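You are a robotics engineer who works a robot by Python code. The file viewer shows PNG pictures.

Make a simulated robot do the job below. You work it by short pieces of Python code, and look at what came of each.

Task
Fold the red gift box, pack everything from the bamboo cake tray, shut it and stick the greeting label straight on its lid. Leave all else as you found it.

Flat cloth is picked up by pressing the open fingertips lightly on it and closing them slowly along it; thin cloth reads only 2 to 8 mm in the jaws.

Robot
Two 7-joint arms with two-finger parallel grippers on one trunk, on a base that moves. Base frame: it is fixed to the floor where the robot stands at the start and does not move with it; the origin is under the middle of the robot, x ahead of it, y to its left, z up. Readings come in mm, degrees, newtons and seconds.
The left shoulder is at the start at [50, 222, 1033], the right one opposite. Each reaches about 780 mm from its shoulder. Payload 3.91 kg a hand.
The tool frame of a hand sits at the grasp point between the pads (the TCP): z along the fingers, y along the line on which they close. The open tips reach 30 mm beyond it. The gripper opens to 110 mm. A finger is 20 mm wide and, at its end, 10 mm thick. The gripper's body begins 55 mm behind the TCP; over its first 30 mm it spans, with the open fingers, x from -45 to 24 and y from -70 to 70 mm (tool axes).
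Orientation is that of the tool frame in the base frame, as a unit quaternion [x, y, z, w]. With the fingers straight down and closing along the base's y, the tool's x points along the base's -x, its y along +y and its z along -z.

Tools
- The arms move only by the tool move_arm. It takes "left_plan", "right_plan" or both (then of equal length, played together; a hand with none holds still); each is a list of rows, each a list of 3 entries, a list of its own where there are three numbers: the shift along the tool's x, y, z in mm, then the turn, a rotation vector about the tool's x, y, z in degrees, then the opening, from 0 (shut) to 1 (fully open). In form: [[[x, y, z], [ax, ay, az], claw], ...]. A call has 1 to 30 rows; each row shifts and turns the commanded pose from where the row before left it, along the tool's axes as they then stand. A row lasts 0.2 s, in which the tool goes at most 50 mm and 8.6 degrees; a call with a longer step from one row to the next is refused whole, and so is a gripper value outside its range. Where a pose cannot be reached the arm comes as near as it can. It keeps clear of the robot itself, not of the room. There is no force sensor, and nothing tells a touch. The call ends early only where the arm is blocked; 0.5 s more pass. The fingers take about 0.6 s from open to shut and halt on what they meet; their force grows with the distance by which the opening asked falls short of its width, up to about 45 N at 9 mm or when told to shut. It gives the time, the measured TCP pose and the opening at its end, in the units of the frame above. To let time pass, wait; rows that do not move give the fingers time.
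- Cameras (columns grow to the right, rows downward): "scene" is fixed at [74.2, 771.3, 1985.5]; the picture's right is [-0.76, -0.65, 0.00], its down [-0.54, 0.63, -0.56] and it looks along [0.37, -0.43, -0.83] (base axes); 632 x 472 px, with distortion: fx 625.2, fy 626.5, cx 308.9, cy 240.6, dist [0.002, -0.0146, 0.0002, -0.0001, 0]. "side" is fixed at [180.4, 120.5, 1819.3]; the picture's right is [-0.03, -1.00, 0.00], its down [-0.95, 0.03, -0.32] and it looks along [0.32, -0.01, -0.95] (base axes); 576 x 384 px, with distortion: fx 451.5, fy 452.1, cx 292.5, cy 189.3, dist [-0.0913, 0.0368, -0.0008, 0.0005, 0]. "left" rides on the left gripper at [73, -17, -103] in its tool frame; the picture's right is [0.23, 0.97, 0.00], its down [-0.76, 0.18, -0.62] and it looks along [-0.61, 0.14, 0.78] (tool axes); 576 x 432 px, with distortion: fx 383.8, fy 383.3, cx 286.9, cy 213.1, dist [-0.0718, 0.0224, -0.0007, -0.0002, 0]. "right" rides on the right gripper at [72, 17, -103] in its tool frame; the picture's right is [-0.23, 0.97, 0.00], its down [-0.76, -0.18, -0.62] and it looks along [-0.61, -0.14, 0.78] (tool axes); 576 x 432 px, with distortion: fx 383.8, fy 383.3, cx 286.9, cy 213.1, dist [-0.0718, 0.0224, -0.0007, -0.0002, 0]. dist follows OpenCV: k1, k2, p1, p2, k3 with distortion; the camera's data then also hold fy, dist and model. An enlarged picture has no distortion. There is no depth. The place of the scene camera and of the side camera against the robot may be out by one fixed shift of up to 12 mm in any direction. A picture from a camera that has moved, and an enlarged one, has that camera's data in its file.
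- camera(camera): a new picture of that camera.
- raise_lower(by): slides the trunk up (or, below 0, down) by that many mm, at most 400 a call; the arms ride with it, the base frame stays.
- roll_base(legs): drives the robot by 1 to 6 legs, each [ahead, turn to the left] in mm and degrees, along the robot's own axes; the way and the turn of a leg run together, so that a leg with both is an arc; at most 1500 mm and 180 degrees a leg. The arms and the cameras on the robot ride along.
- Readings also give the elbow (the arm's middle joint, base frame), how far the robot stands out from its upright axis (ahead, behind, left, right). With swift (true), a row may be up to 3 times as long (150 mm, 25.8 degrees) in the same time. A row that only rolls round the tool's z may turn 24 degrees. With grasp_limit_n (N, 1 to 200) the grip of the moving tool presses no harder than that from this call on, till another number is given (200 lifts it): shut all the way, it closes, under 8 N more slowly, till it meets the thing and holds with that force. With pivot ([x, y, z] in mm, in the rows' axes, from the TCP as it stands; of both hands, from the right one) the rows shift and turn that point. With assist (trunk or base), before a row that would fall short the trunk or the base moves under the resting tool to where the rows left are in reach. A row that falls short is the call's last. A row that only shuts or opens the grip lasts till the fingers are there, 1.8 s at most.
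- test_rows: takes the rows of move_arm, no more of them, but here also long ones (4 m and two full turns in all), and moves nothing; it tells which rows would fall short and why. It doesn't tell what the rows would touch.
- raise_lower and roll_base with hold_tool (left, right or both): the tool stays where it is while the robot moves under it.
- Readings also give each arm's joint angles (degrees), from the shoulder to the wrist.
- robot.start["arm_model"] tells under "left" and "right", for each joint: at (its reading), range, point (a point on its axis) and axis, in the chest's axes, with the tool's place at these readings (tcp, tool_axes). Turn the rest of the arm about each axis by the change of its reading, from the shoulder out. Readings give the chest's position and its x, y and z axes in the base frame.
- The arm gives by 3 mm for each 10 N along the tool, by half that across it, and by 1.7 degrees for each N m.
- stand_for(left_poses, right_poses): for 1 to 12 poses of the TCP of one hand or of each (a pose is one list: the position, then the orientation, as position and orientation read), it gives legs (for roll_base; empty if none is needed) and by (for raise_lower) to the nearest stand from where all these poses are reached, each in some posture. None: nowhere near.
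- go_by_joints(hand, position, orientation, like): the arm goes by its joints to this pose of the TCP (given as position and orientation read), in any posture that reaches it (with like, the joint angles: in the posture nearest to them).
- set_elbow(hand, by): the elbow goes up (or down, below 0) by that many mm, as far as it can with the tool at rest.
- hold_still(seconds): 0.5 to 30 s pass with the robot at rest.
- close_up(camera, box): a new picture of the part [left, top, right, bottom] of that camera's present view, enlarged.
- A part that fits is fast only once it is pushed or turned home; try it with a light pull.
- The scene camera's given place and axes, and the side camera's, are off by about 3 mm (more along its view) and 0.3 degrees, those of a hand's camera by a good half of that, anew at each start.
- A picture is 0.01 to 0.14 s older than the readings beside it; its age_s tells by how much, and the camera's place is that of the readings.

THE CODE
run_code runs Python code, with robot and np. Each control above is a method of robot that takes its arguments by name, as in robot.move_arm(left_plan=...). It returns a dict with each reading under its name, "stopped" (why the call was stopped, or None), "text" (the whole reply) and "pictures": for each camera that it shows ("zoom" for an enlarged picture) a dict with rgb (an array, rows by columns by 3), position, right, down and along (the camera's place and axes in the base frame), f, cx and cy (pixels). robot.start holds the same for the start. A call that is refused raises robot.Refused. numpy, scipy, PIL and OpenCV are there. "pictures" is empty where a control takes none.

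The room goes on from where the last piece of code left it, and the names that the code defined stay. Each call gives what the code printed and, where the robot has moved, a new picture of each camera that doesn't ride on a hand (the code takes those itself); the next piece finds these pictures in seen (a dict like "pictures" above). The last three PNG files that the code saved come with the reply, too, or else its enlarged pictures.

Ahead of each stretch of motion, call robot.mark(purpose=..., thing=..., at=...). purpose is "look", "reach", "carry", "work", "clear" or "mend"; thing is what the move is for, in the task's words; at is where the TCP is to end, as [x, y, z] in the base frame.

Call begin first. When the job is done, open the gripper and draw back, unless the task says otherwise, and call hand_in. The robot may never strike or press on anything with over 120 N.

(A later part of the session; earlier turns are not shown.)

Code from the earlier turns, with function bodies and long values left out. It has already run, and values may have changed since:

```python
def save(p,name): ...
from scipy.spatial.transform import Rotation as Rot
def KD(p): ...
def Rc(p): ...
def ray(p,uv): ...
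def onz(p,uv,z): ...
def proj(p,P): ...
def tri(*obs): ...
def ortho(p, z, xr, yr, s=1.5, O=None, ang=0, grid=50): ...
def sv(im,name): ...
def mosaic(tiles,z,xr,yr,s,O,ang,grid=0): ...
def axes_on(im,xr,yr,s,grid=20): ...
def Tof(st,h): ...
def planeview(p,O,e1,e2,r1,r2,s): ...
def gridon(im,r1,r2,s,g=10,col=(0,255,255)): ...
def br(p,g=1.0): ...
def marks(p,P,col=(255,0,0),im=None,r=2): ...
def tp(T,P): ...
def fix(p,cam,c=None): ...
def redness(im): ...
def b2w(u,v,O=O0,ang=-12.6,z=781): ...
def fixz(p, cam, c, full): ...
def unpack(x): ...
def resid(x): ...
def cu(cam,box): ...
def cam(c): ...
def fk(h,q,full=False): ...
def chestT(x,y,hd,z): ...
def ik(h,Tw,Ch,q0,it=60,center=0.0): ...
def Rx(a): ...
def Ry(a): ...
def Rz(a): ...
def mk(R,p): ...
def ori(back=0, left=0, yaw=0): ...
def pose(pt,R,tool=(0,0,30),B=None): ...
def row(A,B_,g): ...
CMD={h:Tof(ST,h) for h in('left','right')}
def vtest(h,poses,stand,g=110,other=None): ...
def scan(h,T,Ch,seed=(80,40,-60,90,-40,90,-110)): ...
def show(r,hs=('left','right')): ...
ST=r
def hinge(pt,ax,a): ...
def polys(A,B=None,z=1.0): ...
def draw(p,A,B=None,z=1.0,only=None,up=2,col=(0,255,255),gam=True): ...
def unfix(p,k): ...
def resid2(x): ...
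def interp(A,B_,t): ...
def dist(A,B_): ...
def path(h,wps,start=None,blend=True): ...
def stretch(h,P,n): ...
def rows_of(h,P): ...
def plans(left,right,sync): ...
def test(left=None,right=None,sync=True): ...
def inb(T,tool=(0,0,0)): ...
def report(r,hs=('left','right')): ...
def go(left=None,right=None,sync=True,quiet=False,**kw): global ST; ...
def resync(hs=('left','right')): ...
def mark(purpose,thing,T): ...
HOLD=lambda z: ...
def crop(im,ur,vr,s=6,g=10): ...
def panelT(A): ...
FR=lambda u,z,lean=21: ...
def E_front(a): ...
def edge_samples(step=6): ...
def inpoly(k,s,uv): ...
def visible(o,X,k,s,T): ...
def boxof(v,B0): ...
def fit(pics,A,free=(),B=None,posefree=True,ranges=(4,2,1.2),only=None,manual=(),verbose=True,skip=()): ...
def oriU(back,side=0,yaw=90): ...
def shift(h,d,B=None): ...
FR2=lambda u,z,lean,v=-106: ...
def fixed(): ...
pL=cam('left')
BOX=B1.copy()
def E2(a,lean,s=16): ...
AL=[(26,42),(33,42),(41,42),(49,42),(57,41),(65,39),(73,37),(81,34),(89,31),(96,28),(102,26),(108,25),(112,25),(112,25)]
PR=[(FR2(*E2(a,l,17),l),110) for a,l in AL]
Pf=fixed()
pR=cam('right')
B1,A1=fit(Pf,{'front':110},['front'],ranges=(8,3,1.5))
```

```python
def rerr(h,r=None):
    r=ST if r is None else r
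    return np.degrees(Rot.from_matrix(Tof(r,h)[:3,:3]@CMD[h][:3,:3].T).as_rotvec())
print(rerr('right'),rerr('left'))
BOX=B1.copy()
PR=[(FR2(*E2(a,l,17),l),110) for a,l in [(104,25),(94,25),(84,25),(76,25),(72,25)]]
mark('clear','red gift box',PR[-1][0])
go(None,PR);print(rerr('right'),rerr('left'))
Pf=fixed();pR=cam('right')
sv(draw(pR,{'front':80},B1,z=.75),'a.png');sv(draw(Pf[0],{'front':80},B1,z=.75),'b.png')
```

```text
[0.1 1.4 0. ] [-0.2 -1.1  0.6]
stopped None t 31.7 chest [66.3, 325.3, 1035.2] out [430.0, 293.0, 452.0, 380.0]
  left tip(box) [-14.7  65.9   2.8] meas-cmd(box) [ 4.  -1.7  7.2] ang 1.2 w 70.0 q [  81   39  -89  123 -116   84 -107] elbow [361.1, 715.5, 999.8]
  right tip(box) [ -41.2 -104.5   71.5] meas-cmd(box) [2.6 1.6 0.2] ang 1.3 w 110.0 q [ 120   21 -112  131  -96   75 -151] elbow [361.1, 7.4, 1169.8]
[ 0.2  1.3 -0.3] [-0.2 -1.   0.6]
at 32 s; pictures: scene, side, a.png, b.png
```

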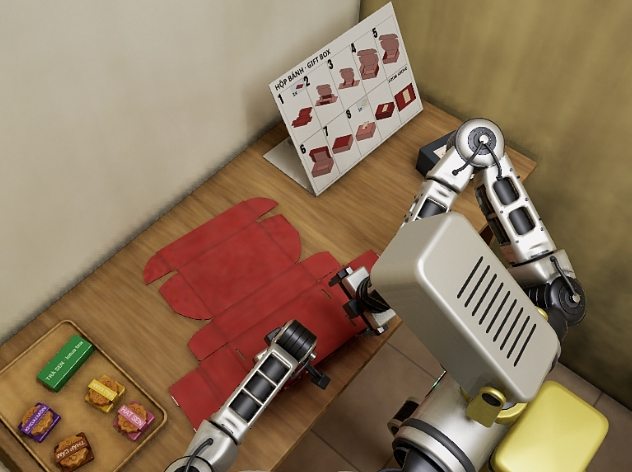

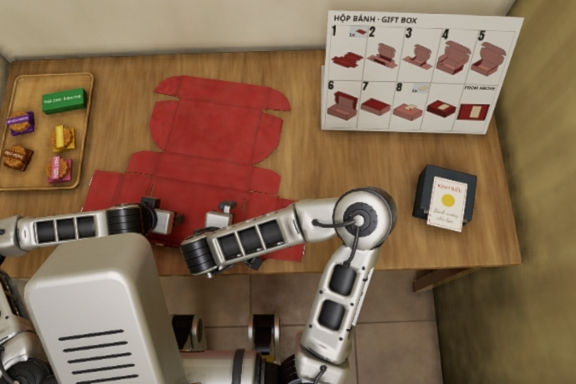

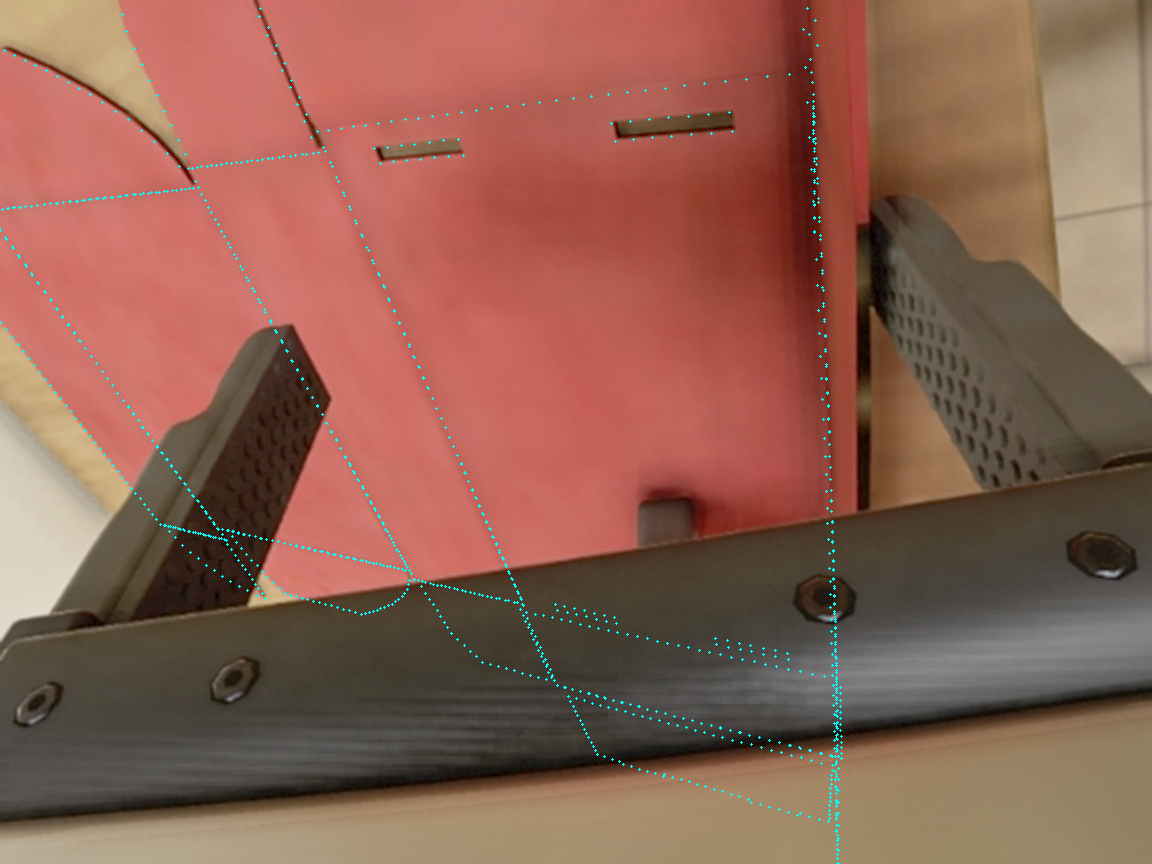

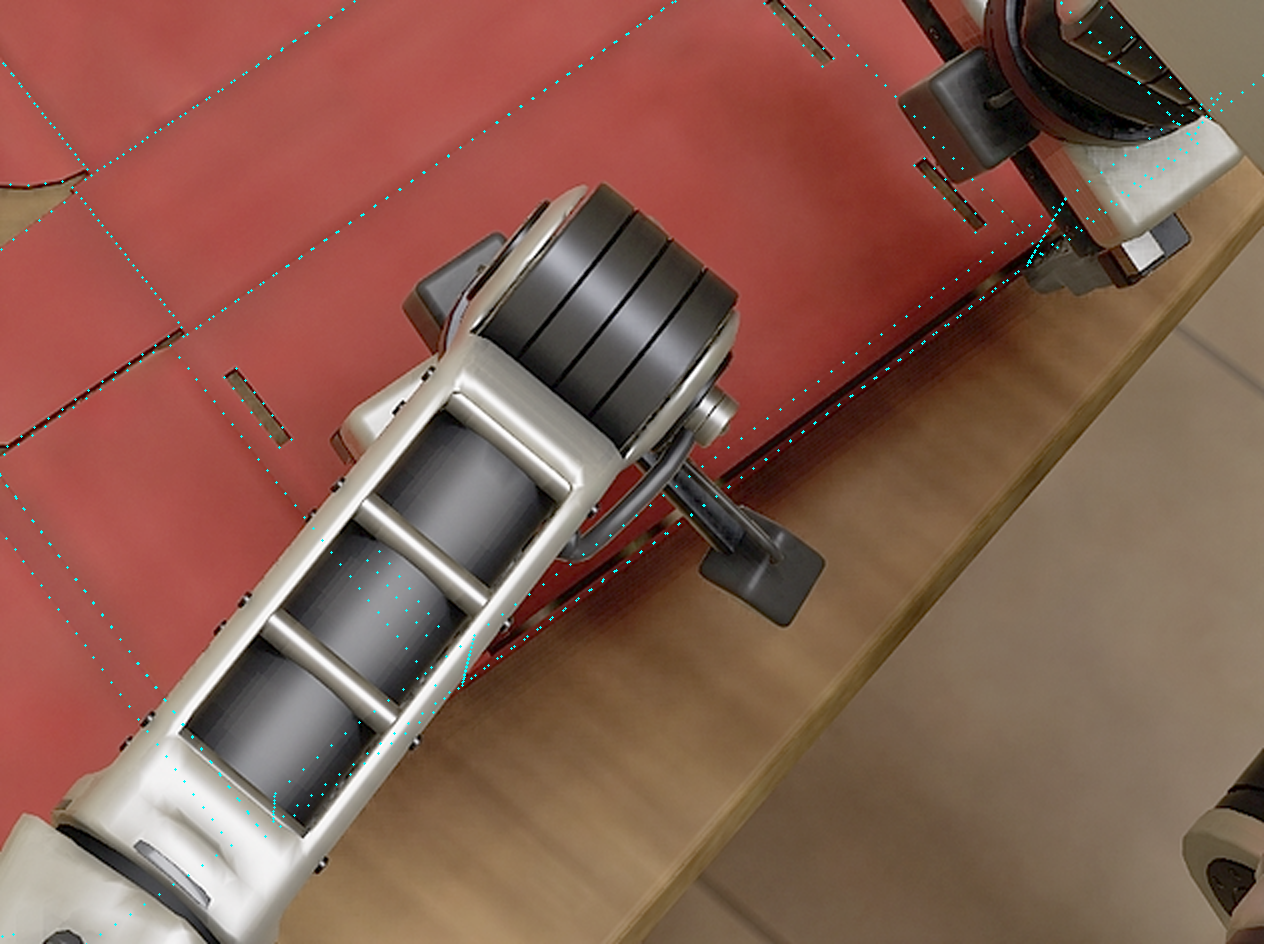

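```python
CMD['right']=mk(Rot.from_rotvec(np.radians([0.15,1.3,-0.15])).as_matrix()@CMD['right'][:3,:3],CMD['right'][:3,3]+BOX[:3,:3]@np.array([1.5,0.8,0.6]))
PR=[(FR2(*E2(a,l,17),l),110) for a,l in [(64,28),(56,31),(49,34),(45,35)]]
mark('clear','red gift box',PR[-1][0])
go(None,PR);print(rerr('right'))
Pf=fixed();pR=cam('right')
sv(draw(pR,{'front':60},B1,z=.75),'a.png');sv(draw(Pf[0],{'front':60},B1,z=.75),'b.png')
```

```text
stopped None t 32.9 chest [66.5, 325.3, 1035.2] out [430.0, 293.0, 452.0, 335.0]
  left tip(box) [-14.7  65.9   2.8] meas-cmd(box) [ 4.  -1.7  7.2] ang 1.2 w 70.0 q [  81   39  -89  123 -116   84 -107] elbow [361.1, 715.5, 999.8]
  right tip(box) [ -69.9 -105.7   65.1] meas-cmd(box) [-0.1  0.3 -0.4] ang 0.3 w 110.0 q [ 121   11 -113  140 -107   82 -131] elbow [368.1, 60.2, 1185.0]
[-0.1 -0.3 -0. ]
at 33 s; pictures: scene, side, a.png, b.png
```

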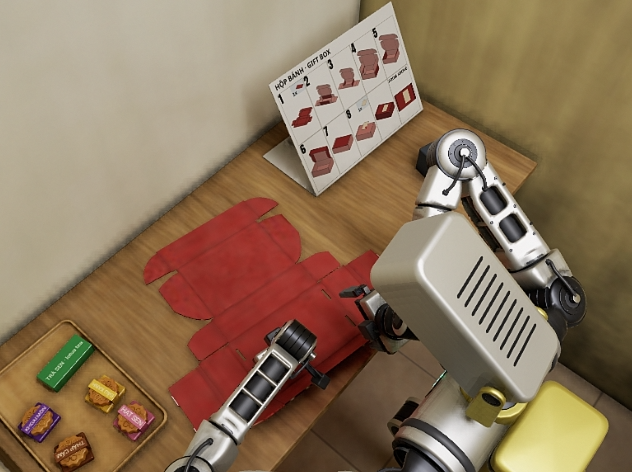

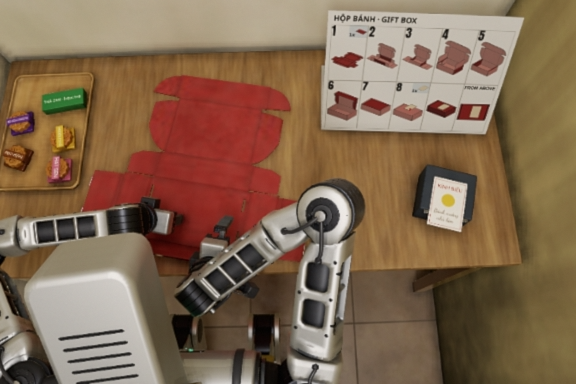

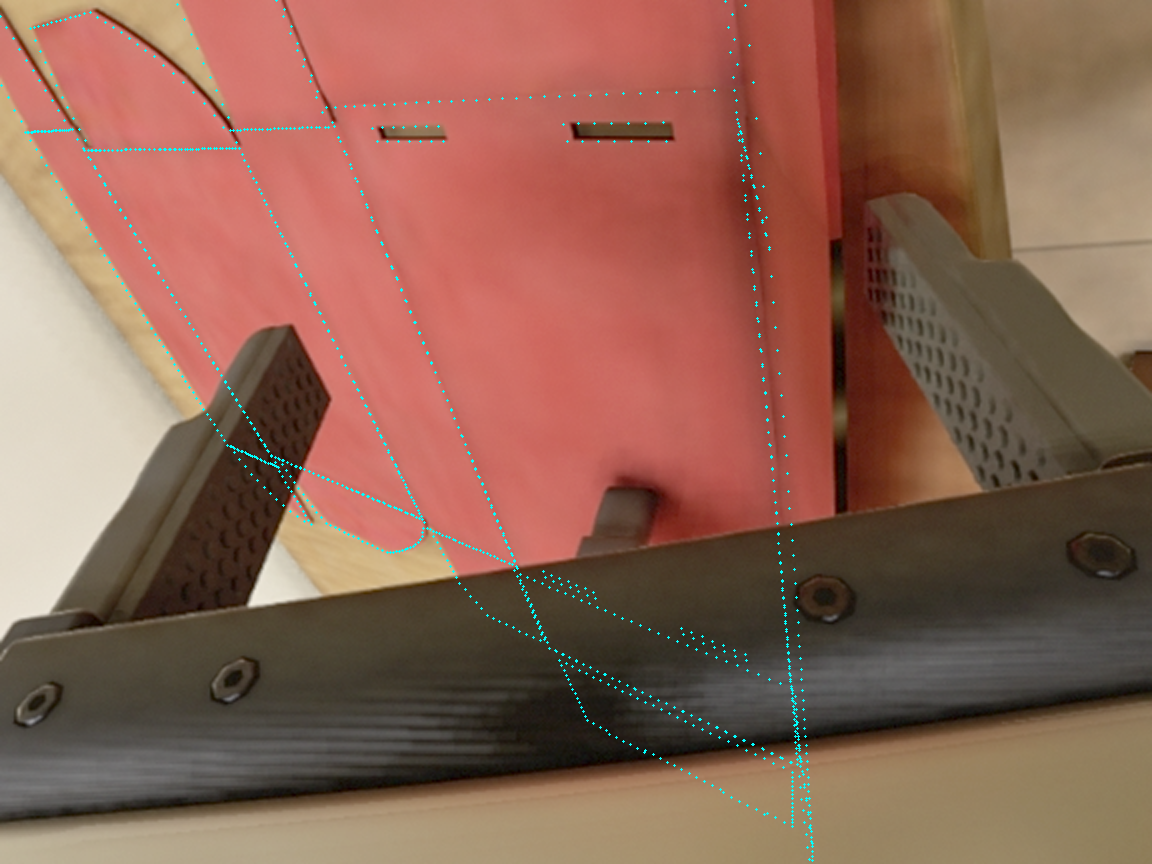

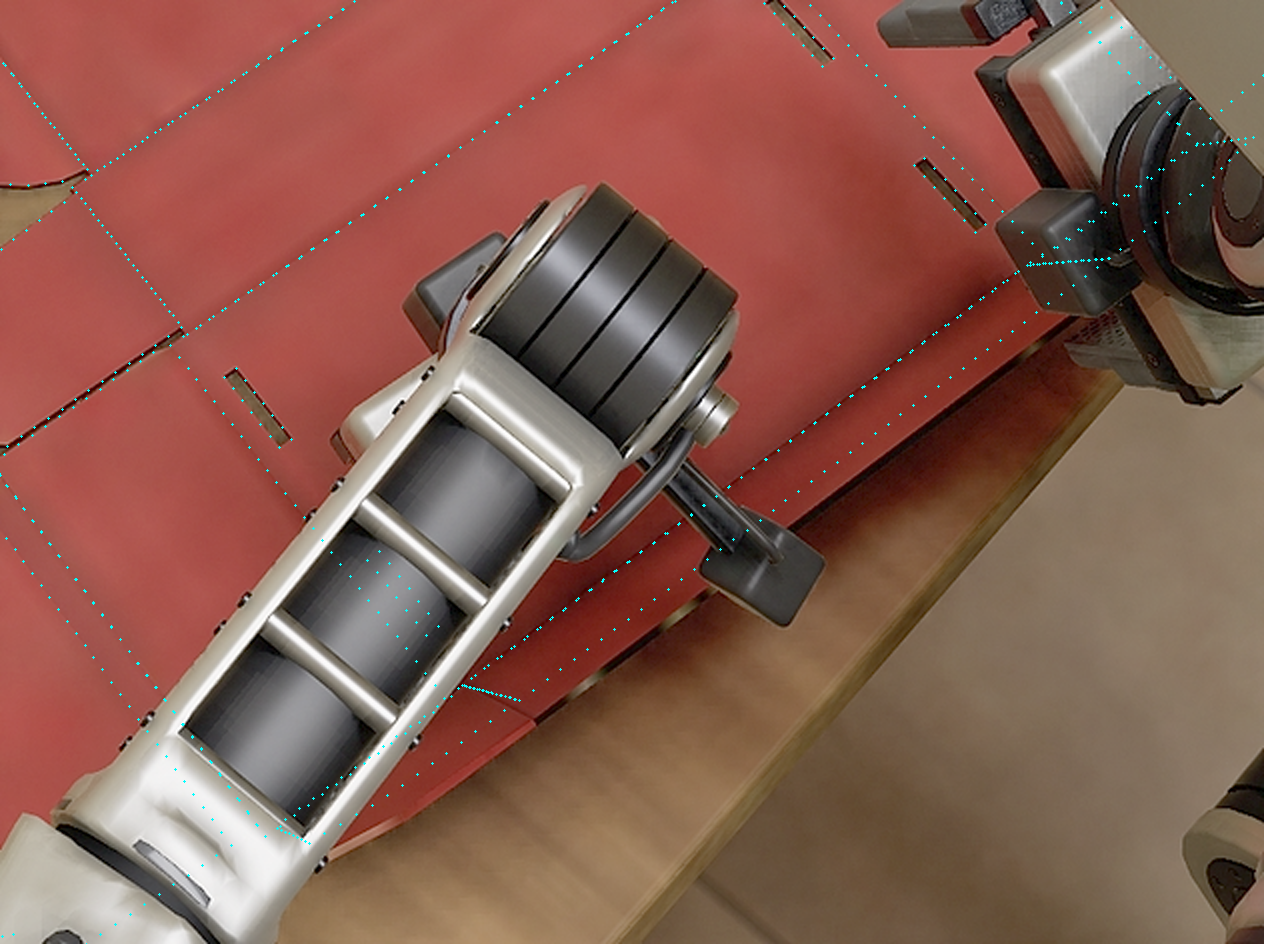

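```python
B1,A1=fit(Pf,{'front':50},['front','fearL'],ranges=(5,3,1.5))
B2,A2=fit([pR],{'front':50},['front'],ranges=(5,3,1.5))
print(inb(Tof(ST,'right'),(0,55,30)))
sv(draw(cu('right',[340,60,500,260]),A1,B1,z=.75),'a.png')
```

```text
pose 481.9 349.0 yaw -10.77 {'front': 53.4, 'fearL': -4.1} n 551 med 0.21 {'frontL': 20, 'frontR': 15, 'fearL': 11, 'bearL': 66, 'dustL': 58, 'outerL': 25, 'slot1L': 24, 'slot1R': 17, 'slot2R': 12, 'bearR': 31, 'dustR': 57, 'tuckL': 40, 'tuckR': 40, 'tearL': 37, 'tearR': 45, 'outerR': 4, 'stripL': 1, 'innerL': 21}
pose 476.0 349.5 yaw -10.85 {'front': 56.0} n 161 med 0.30 {'frontR': 10, 'bearL': 6, 'dustR': 30, 'dustL': 5, 'tuckR': 20, 'tuckL': 13, 'tearR': 11, 'tearL': 5, 'outerR': 3, 'slot1R': 10, 'slot2R': 10}
[-114.8 -105.7   33.3]
at 33 s; pictures: a.png
```

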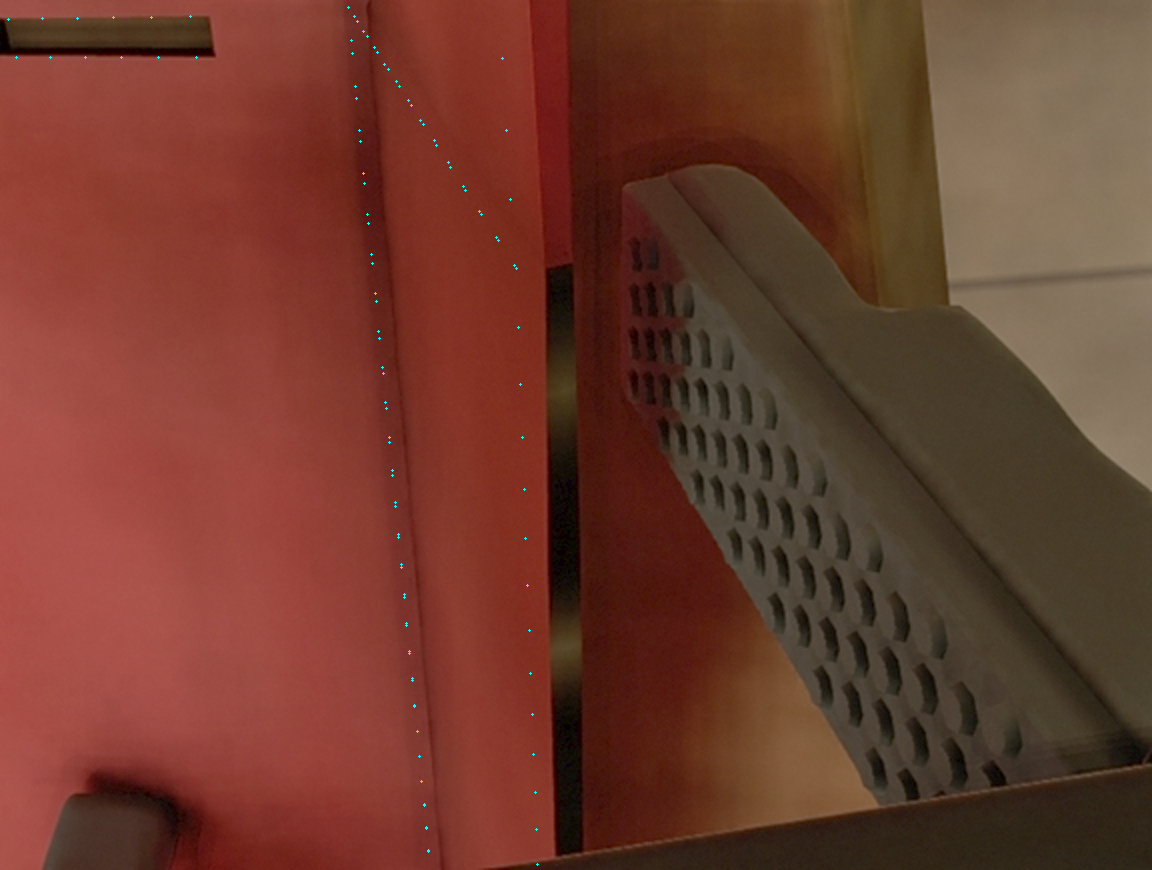

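```python
BOX=mk(Rz(-10.8),[481.0,349.1,782.5])
# left: take out the give measured so far, keep the nominal orientation
HOLD=lambda u,z,v=55,lean=18:pose((u,v,z),ori(lean),(10,0,30))
print(inb(CMD['left'],(10,0,30)))
PL=path('left',[(HOLD(-24,10,65),70,9,6),(HOLD(3,12),108,10,6),(HOLD(3,2),108,6),(HOLD(3,-8),108,4)])
FR3=lambda a,l,g=50,s=17:pose((E2(a,l,s)[0],-106,E2(a,l,s)[1]),oriU(l),(0,g/2,30))
PR=path('right',[(FR3(45,35),50,10)])
print(test(PL,PR))
mark('reach','red gift box',PL[-1][0])
go(PL,PR)
print(inb(Tof(ST,'left'),(10,60,30)),inb(Tof(ST,'left'),(10,-60,30)))
B1,A1=fit(fixed(),A1,['front'],ranges=(4,2,1.5))
PR=[(FR3(a,l),50) for a,l in [(53,35),(63,34),(74,32),(85,30),(96,28),(107,26),(117,24),(126,22),(134,20),(141,19),(146,18),(149,18),(149,18),(149,18)]]
print(test(None,PR))
```

```text
[-27.8  67.8  -7.5]
10 rows: every row is in reach
stopped None t 35.3 chest [65.0, 324.3, 1035.8] out [456.0, 293.0, 429.0, 306.0]
  left tip(box) [12.1 53.3  3.7] meas-cmd(box) [-0.5 -1.7  8.6] ang 0.2 w 108.4 q [  82   34  -89  115 -115   84 -108] elbow [376.0, 692.0, 996.8]
  right tip(box) [ -92.7 -105.2   47.2] meas-cmd(box) [ 1.7  0.8 -1.2] ang 0.6 w 50.1 q [ 118    6 -114  142 -109   84 -122] elbow [379.2, 88.4, 1171.5]
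[  2.6 113.3   0.7] [ 2.6 -6.7  0.5]
pose 481.4 348.6 yaw -10.68 {'front': 53.3} n 552 med 0.20 {'frontL': 25, 'frontR': 14, 'fearL': 7, 'bearL': 66, 'dustL': 57, 'outerL': 25, 'slot1R': 17, 'slot1L': 20, 'slot2R': 12, 'slot2L': 6, 'bearR': 31, 'dustR': 57, 'tuckL': 40, 'tuckR': 40, 'tearL': 38, 'tearR': 46, 'outerR': 4, 'stripL': 1, 'innerL': 20}
14 rows: every row is in reach
at 35 s; pictures: scene, side, 182_zoom.png, 183_zoom.png, 184_zoom.png
```

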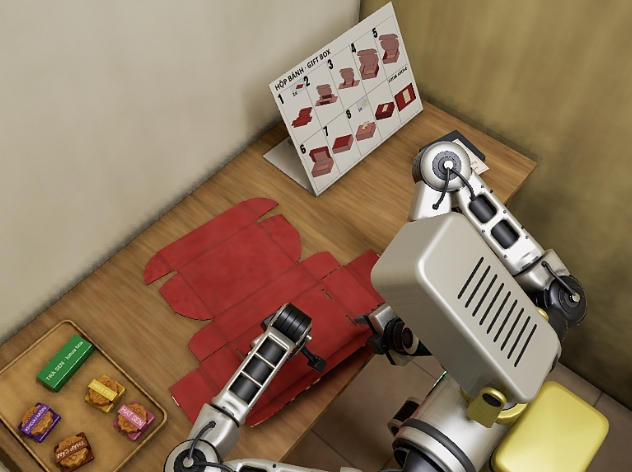

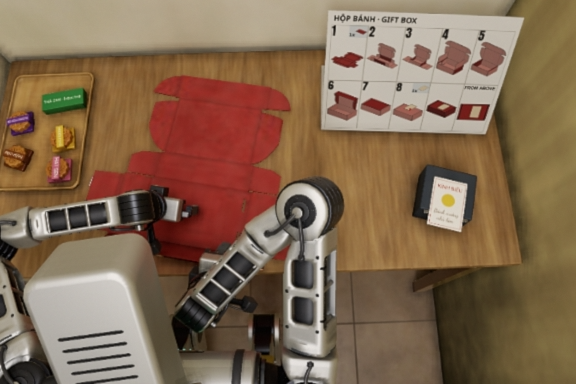

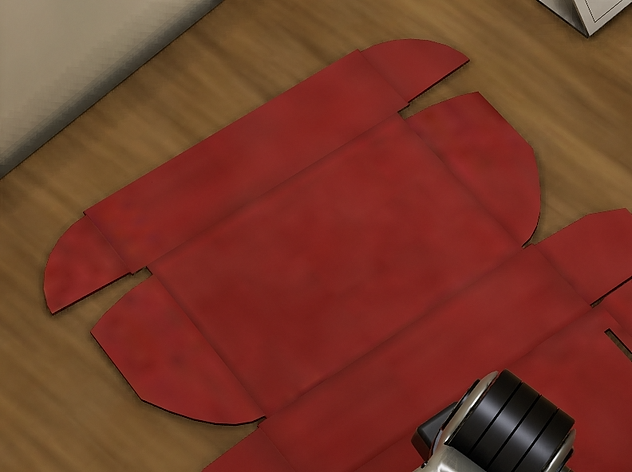

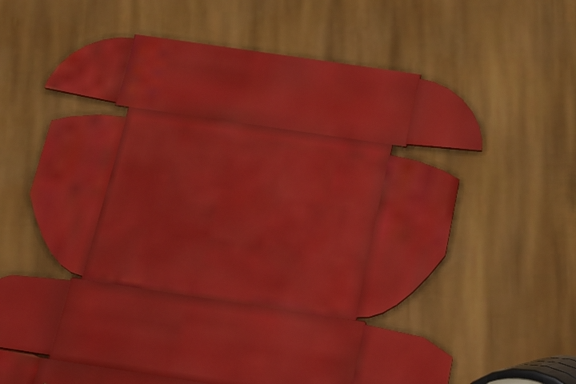

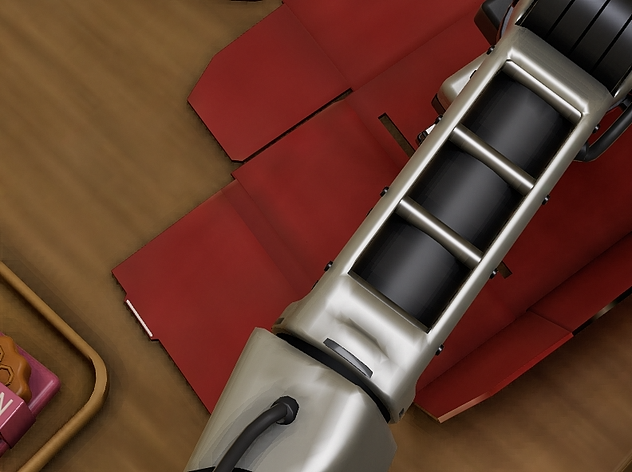

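```python
mark('work','red gift box',PR[-1][0])
go(None,PR)
Pf=fixed();pR=cam('right')
B1,A1=fit(Pf,{'front':146},['front'],ranges=(5,3,1.5))
sv(draw(pR,A1,B1,z=.75),'a.png')
PR=[(FR3(a,l),50) for a,l in [(140,18),(128,19),(114,20),(100,21),(88,22),(78,23),(72,23)]]
mark('clear','red gift box',PR[-1][0])
go(None,PR)
Pf=fixed();pR=cam('right')
sv(draw(pR,{'front':85},B1,z=.75),'b.png');sv(draw(Pf[0],{'front':85},B1,z=.75),'c.png')
```

```text
stopped None t 38.2 chest [64.8, 324.8, 1034.5] out [457.0, 293.0, 429.0, 389.0]
  left tip(box) [13.1 53.2  2.5] meas-cmd(box) [ 0.4 -1.9  7.4] ang 0.6 w 108.4 q [  82   34  -89  115 -115   84 -108] elbow [374.4, 691.1, 999.0]
  right tip(box) [ -11.  -105.1   39.8] meas-cmd(box) [-0.8  0.9  4.7] ang 0.4 w 50.0 q [ 116   23 -116  123  -96   70 -162] elbow [368.3, -4.2, 1147.1]
pose 482.7 348.3 yaw -10.29 {'front': 139.7} n 531 med 0.21 {'frontR': 19, 'fearL': 1, 'fearR': 1, 'bearL': 66, 'dustL': 58, 'outerL': 40, 'outerR': 10, 'stripR': 1, 'slot1L': 20, 'slot1R': 12, 'bearR': 32, 'dustR': 56, 'tuckL': 40, 'tuckR': 40, 'tearL': 38, 'tearR': 45, 'stripL': 1, 'innerL': 20}
stopped None t 40.4 chest [64.2, 325.4, 1033.3] out [457.0, 293.0, 429.0, 369.0]
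  left tip(box) [13.2 53.2  2.5] meas-cmd(box) [ 0.5 -1.9  7.4] ang 0.5 w 108.4 q [  82   34  -89  115 -115   84 -108] elbow [374.4, 693.0, 1001.6]
  right tip(box) [ -68.4 -106.1   58. ] meas-cmd(box) [ 1.4 -0.1 -0.1] ang 0.3 w 49.9 q [ 120   19 -112  135  -98   75 -145] elbow [365.3, 22.2, 1175.1]
at 41 s; pictures: scene, side, a.png, b.png, c.png
```

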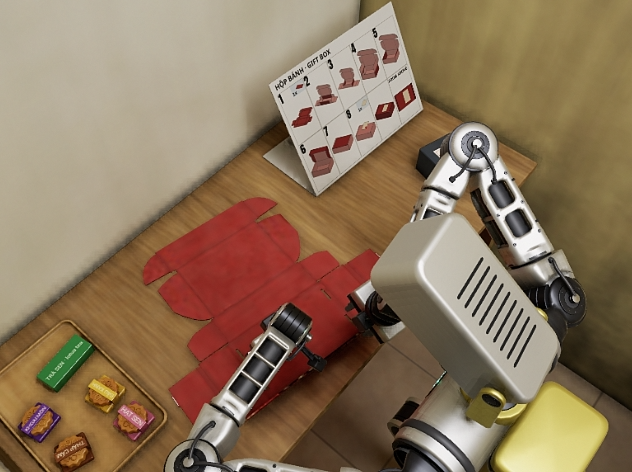

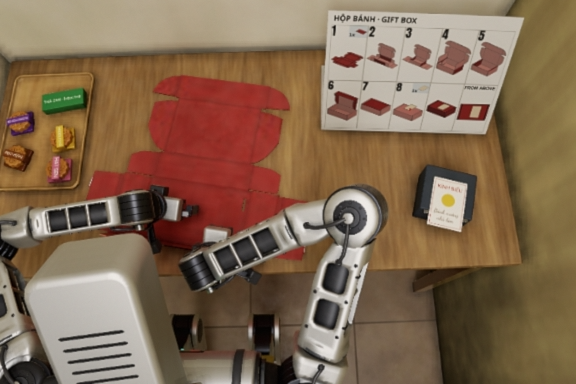

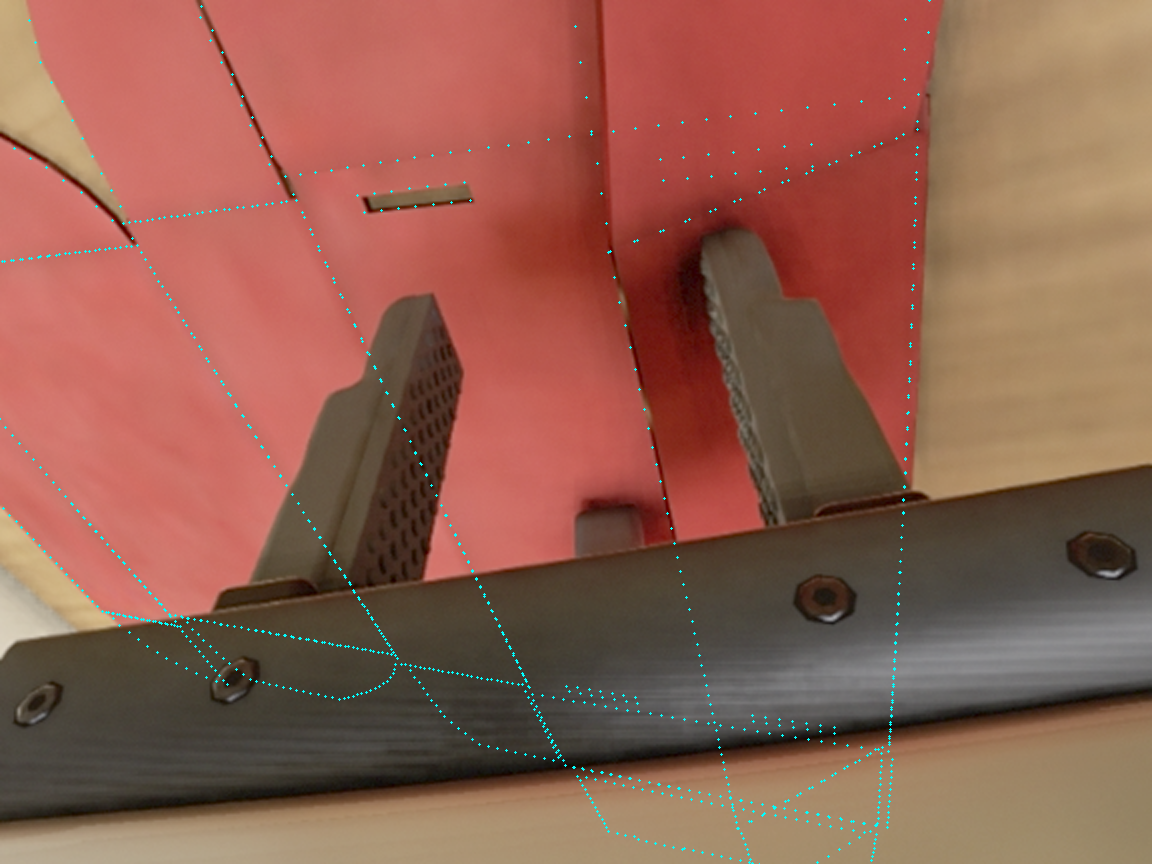

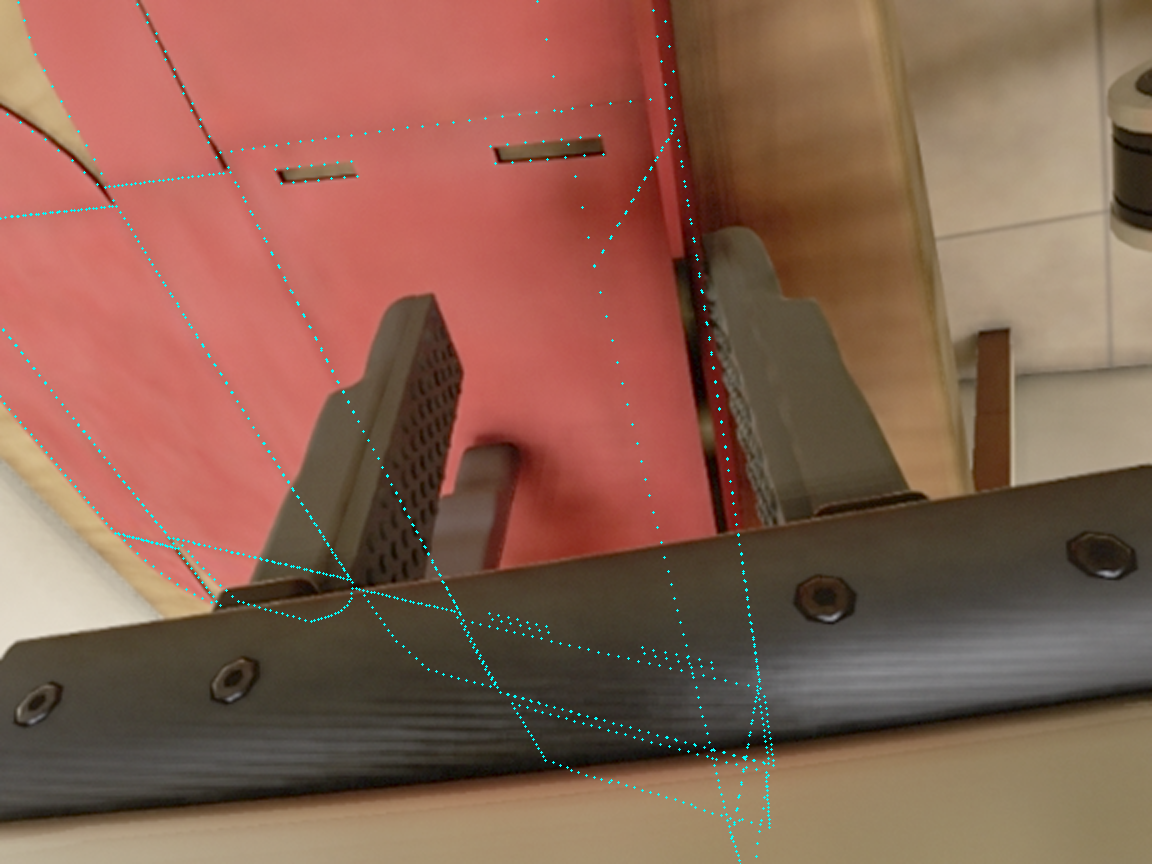

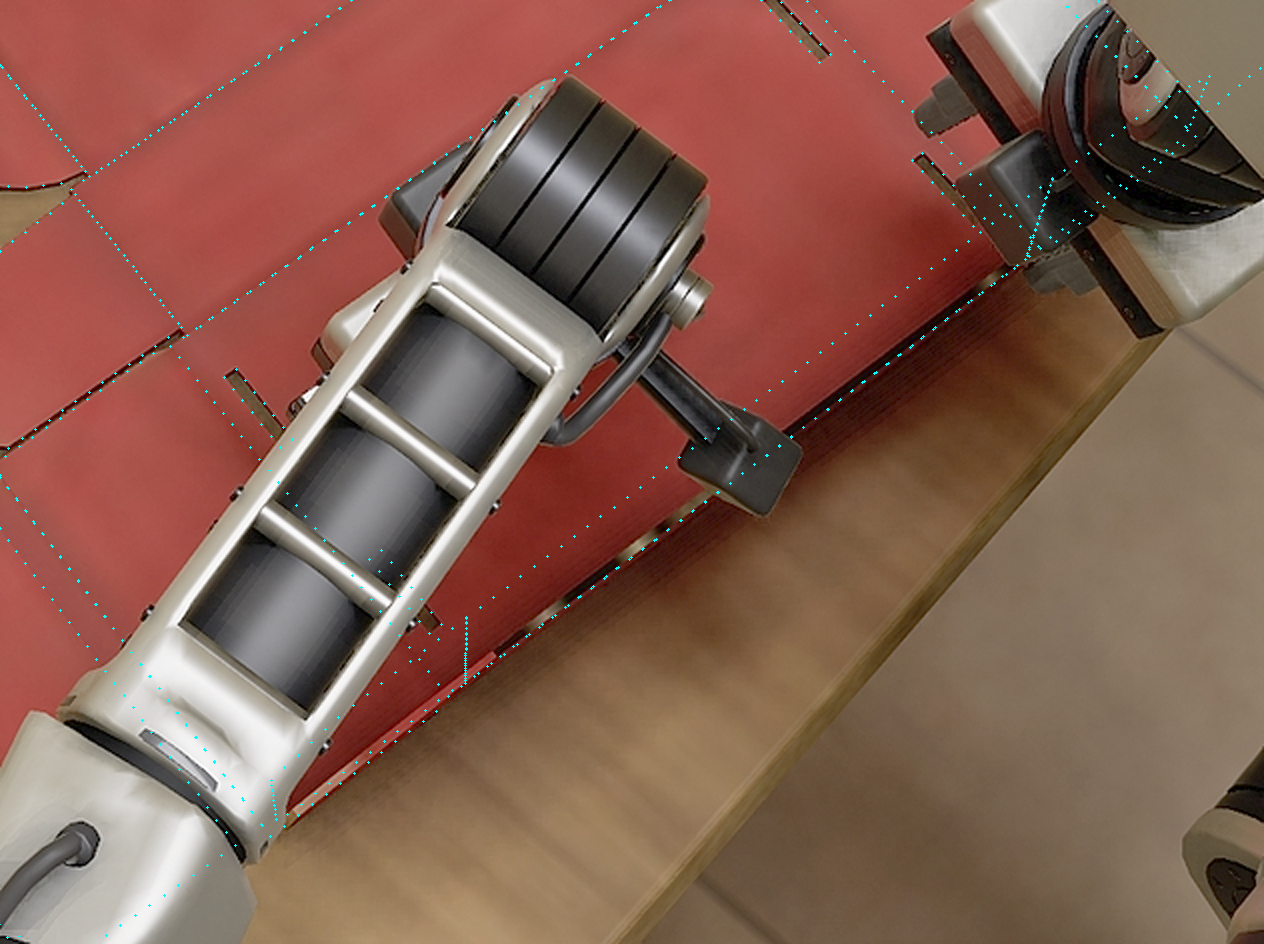

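```python
B1,A1=fit(Pf,{'front':73},['front'],ranges=(4,2,1.5))
print(inb(Tof(ST,'right'),(0,25,30)))
sv(draw(cu('right',[290,80,420,280]),A1,B1,z=.75),'a.png')
sv(draw(cu('scene',[330,310,400,365]),A1,B1,z=.75),'b.png')
```

```text
pose 482.7 348.3 yaw -10.28 {'front': 73.0} n 518 med 0.21 {'bearL': 66, 'dustL': 58, 'outerL': 37, 'slot1R': 18, 'slot1L': 20, 'slot2R': 9, 'slot2L': 6, 'bearR': 32, 'dustR': 57, 'tuckL': 40, 'tuckR': 40, 'tearL': 38, 'tearR': 45, 'outerR': 5, 'stripL': 1, 'innerL': 20}
[ -91.4 -106.2   48.2]
at 41 s; pictures: a.png, b.png
```

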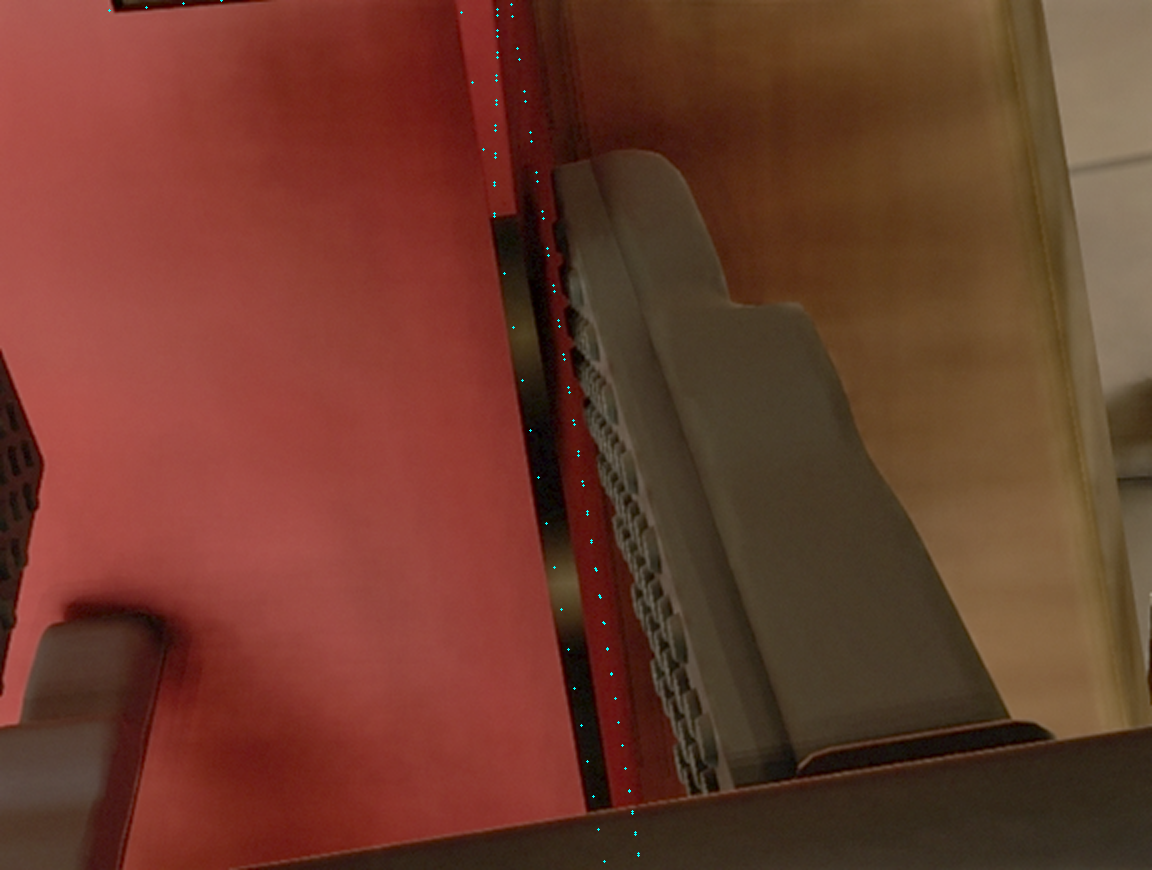

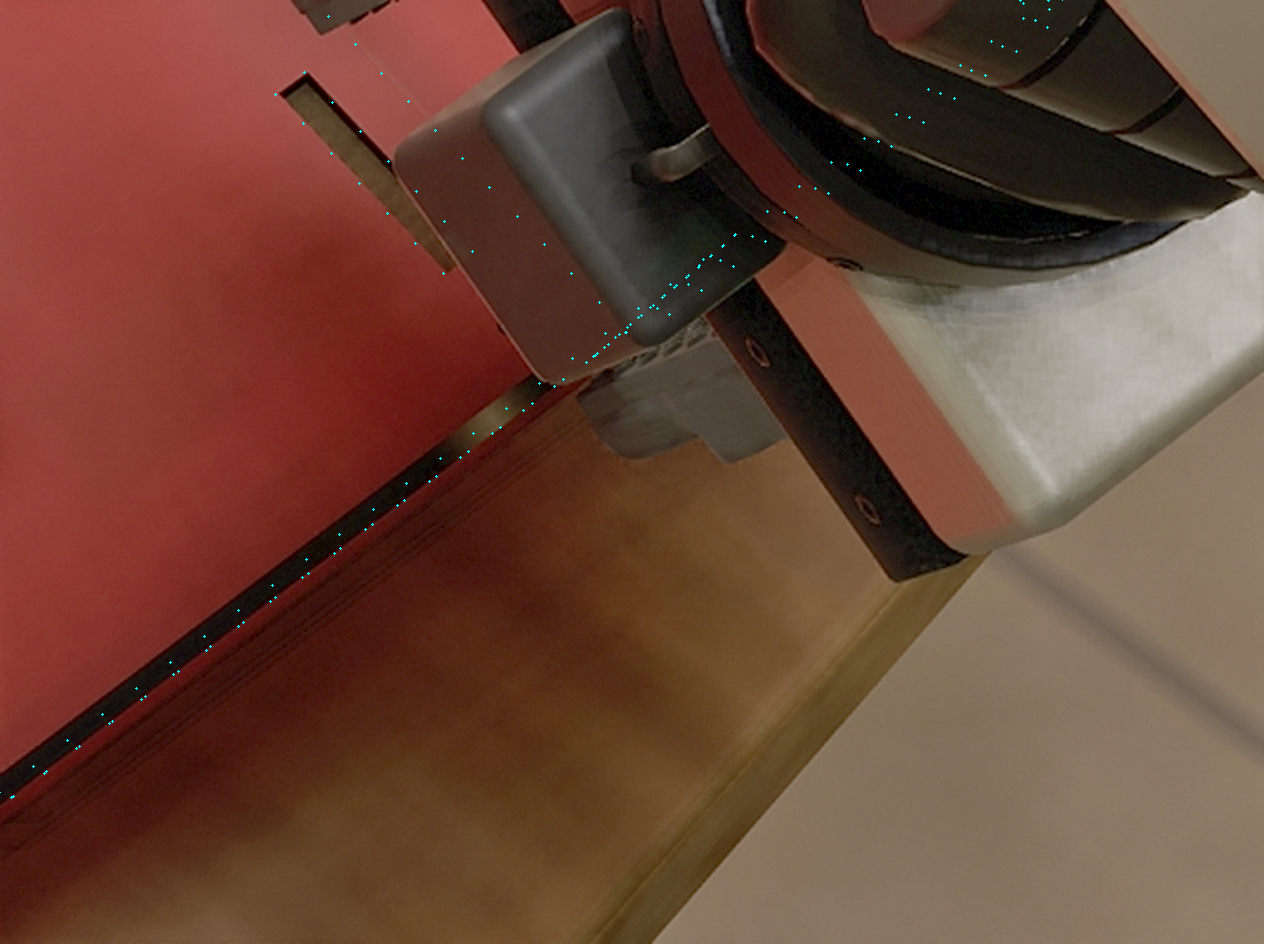

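```python
BOX=mk(Rz(-10.3),[482.3,348.5,782.5])
PR=[(FR3(a,l,50,s),50) for a,l,s in [(64,24,14),(56,25,10),(50,25,6)]]
mark('clear','red gift box',PR[-1][0])
go(None,PR)
Pf=fixed();pR=cam('right')
sv(draw(pR,{'front':68},B1,z=.75),'b.png');sv(draw(Pf[0],{'front':68},B1,z=.75),'c.png')
```

```text
stopped None t 41.6 chest [64.3, 325.4, 1033.4] out [457.0, 293.0, 429.0, 351.0]
  left tip(box) [12.3 53.5  2.5] meas-cmd(box) [ 0.6 -1.8  7.4] ang 0.5 w 108.4 q [  82   34  -89  115 -115   84 -108] elbow [374.4, 693.0, 1001.6]
  right tip(box) [ -92.7 -105.3   57.1] meas-cmd(box) [2.4 0.7 0.1] ang 0.5 w 49.9 q [ 120   15 -111  139  -99   77 -137] elbow [367.9, 45.4, 1176.8]
at 42 s; pictures: scene, side, b.png, c.png
```

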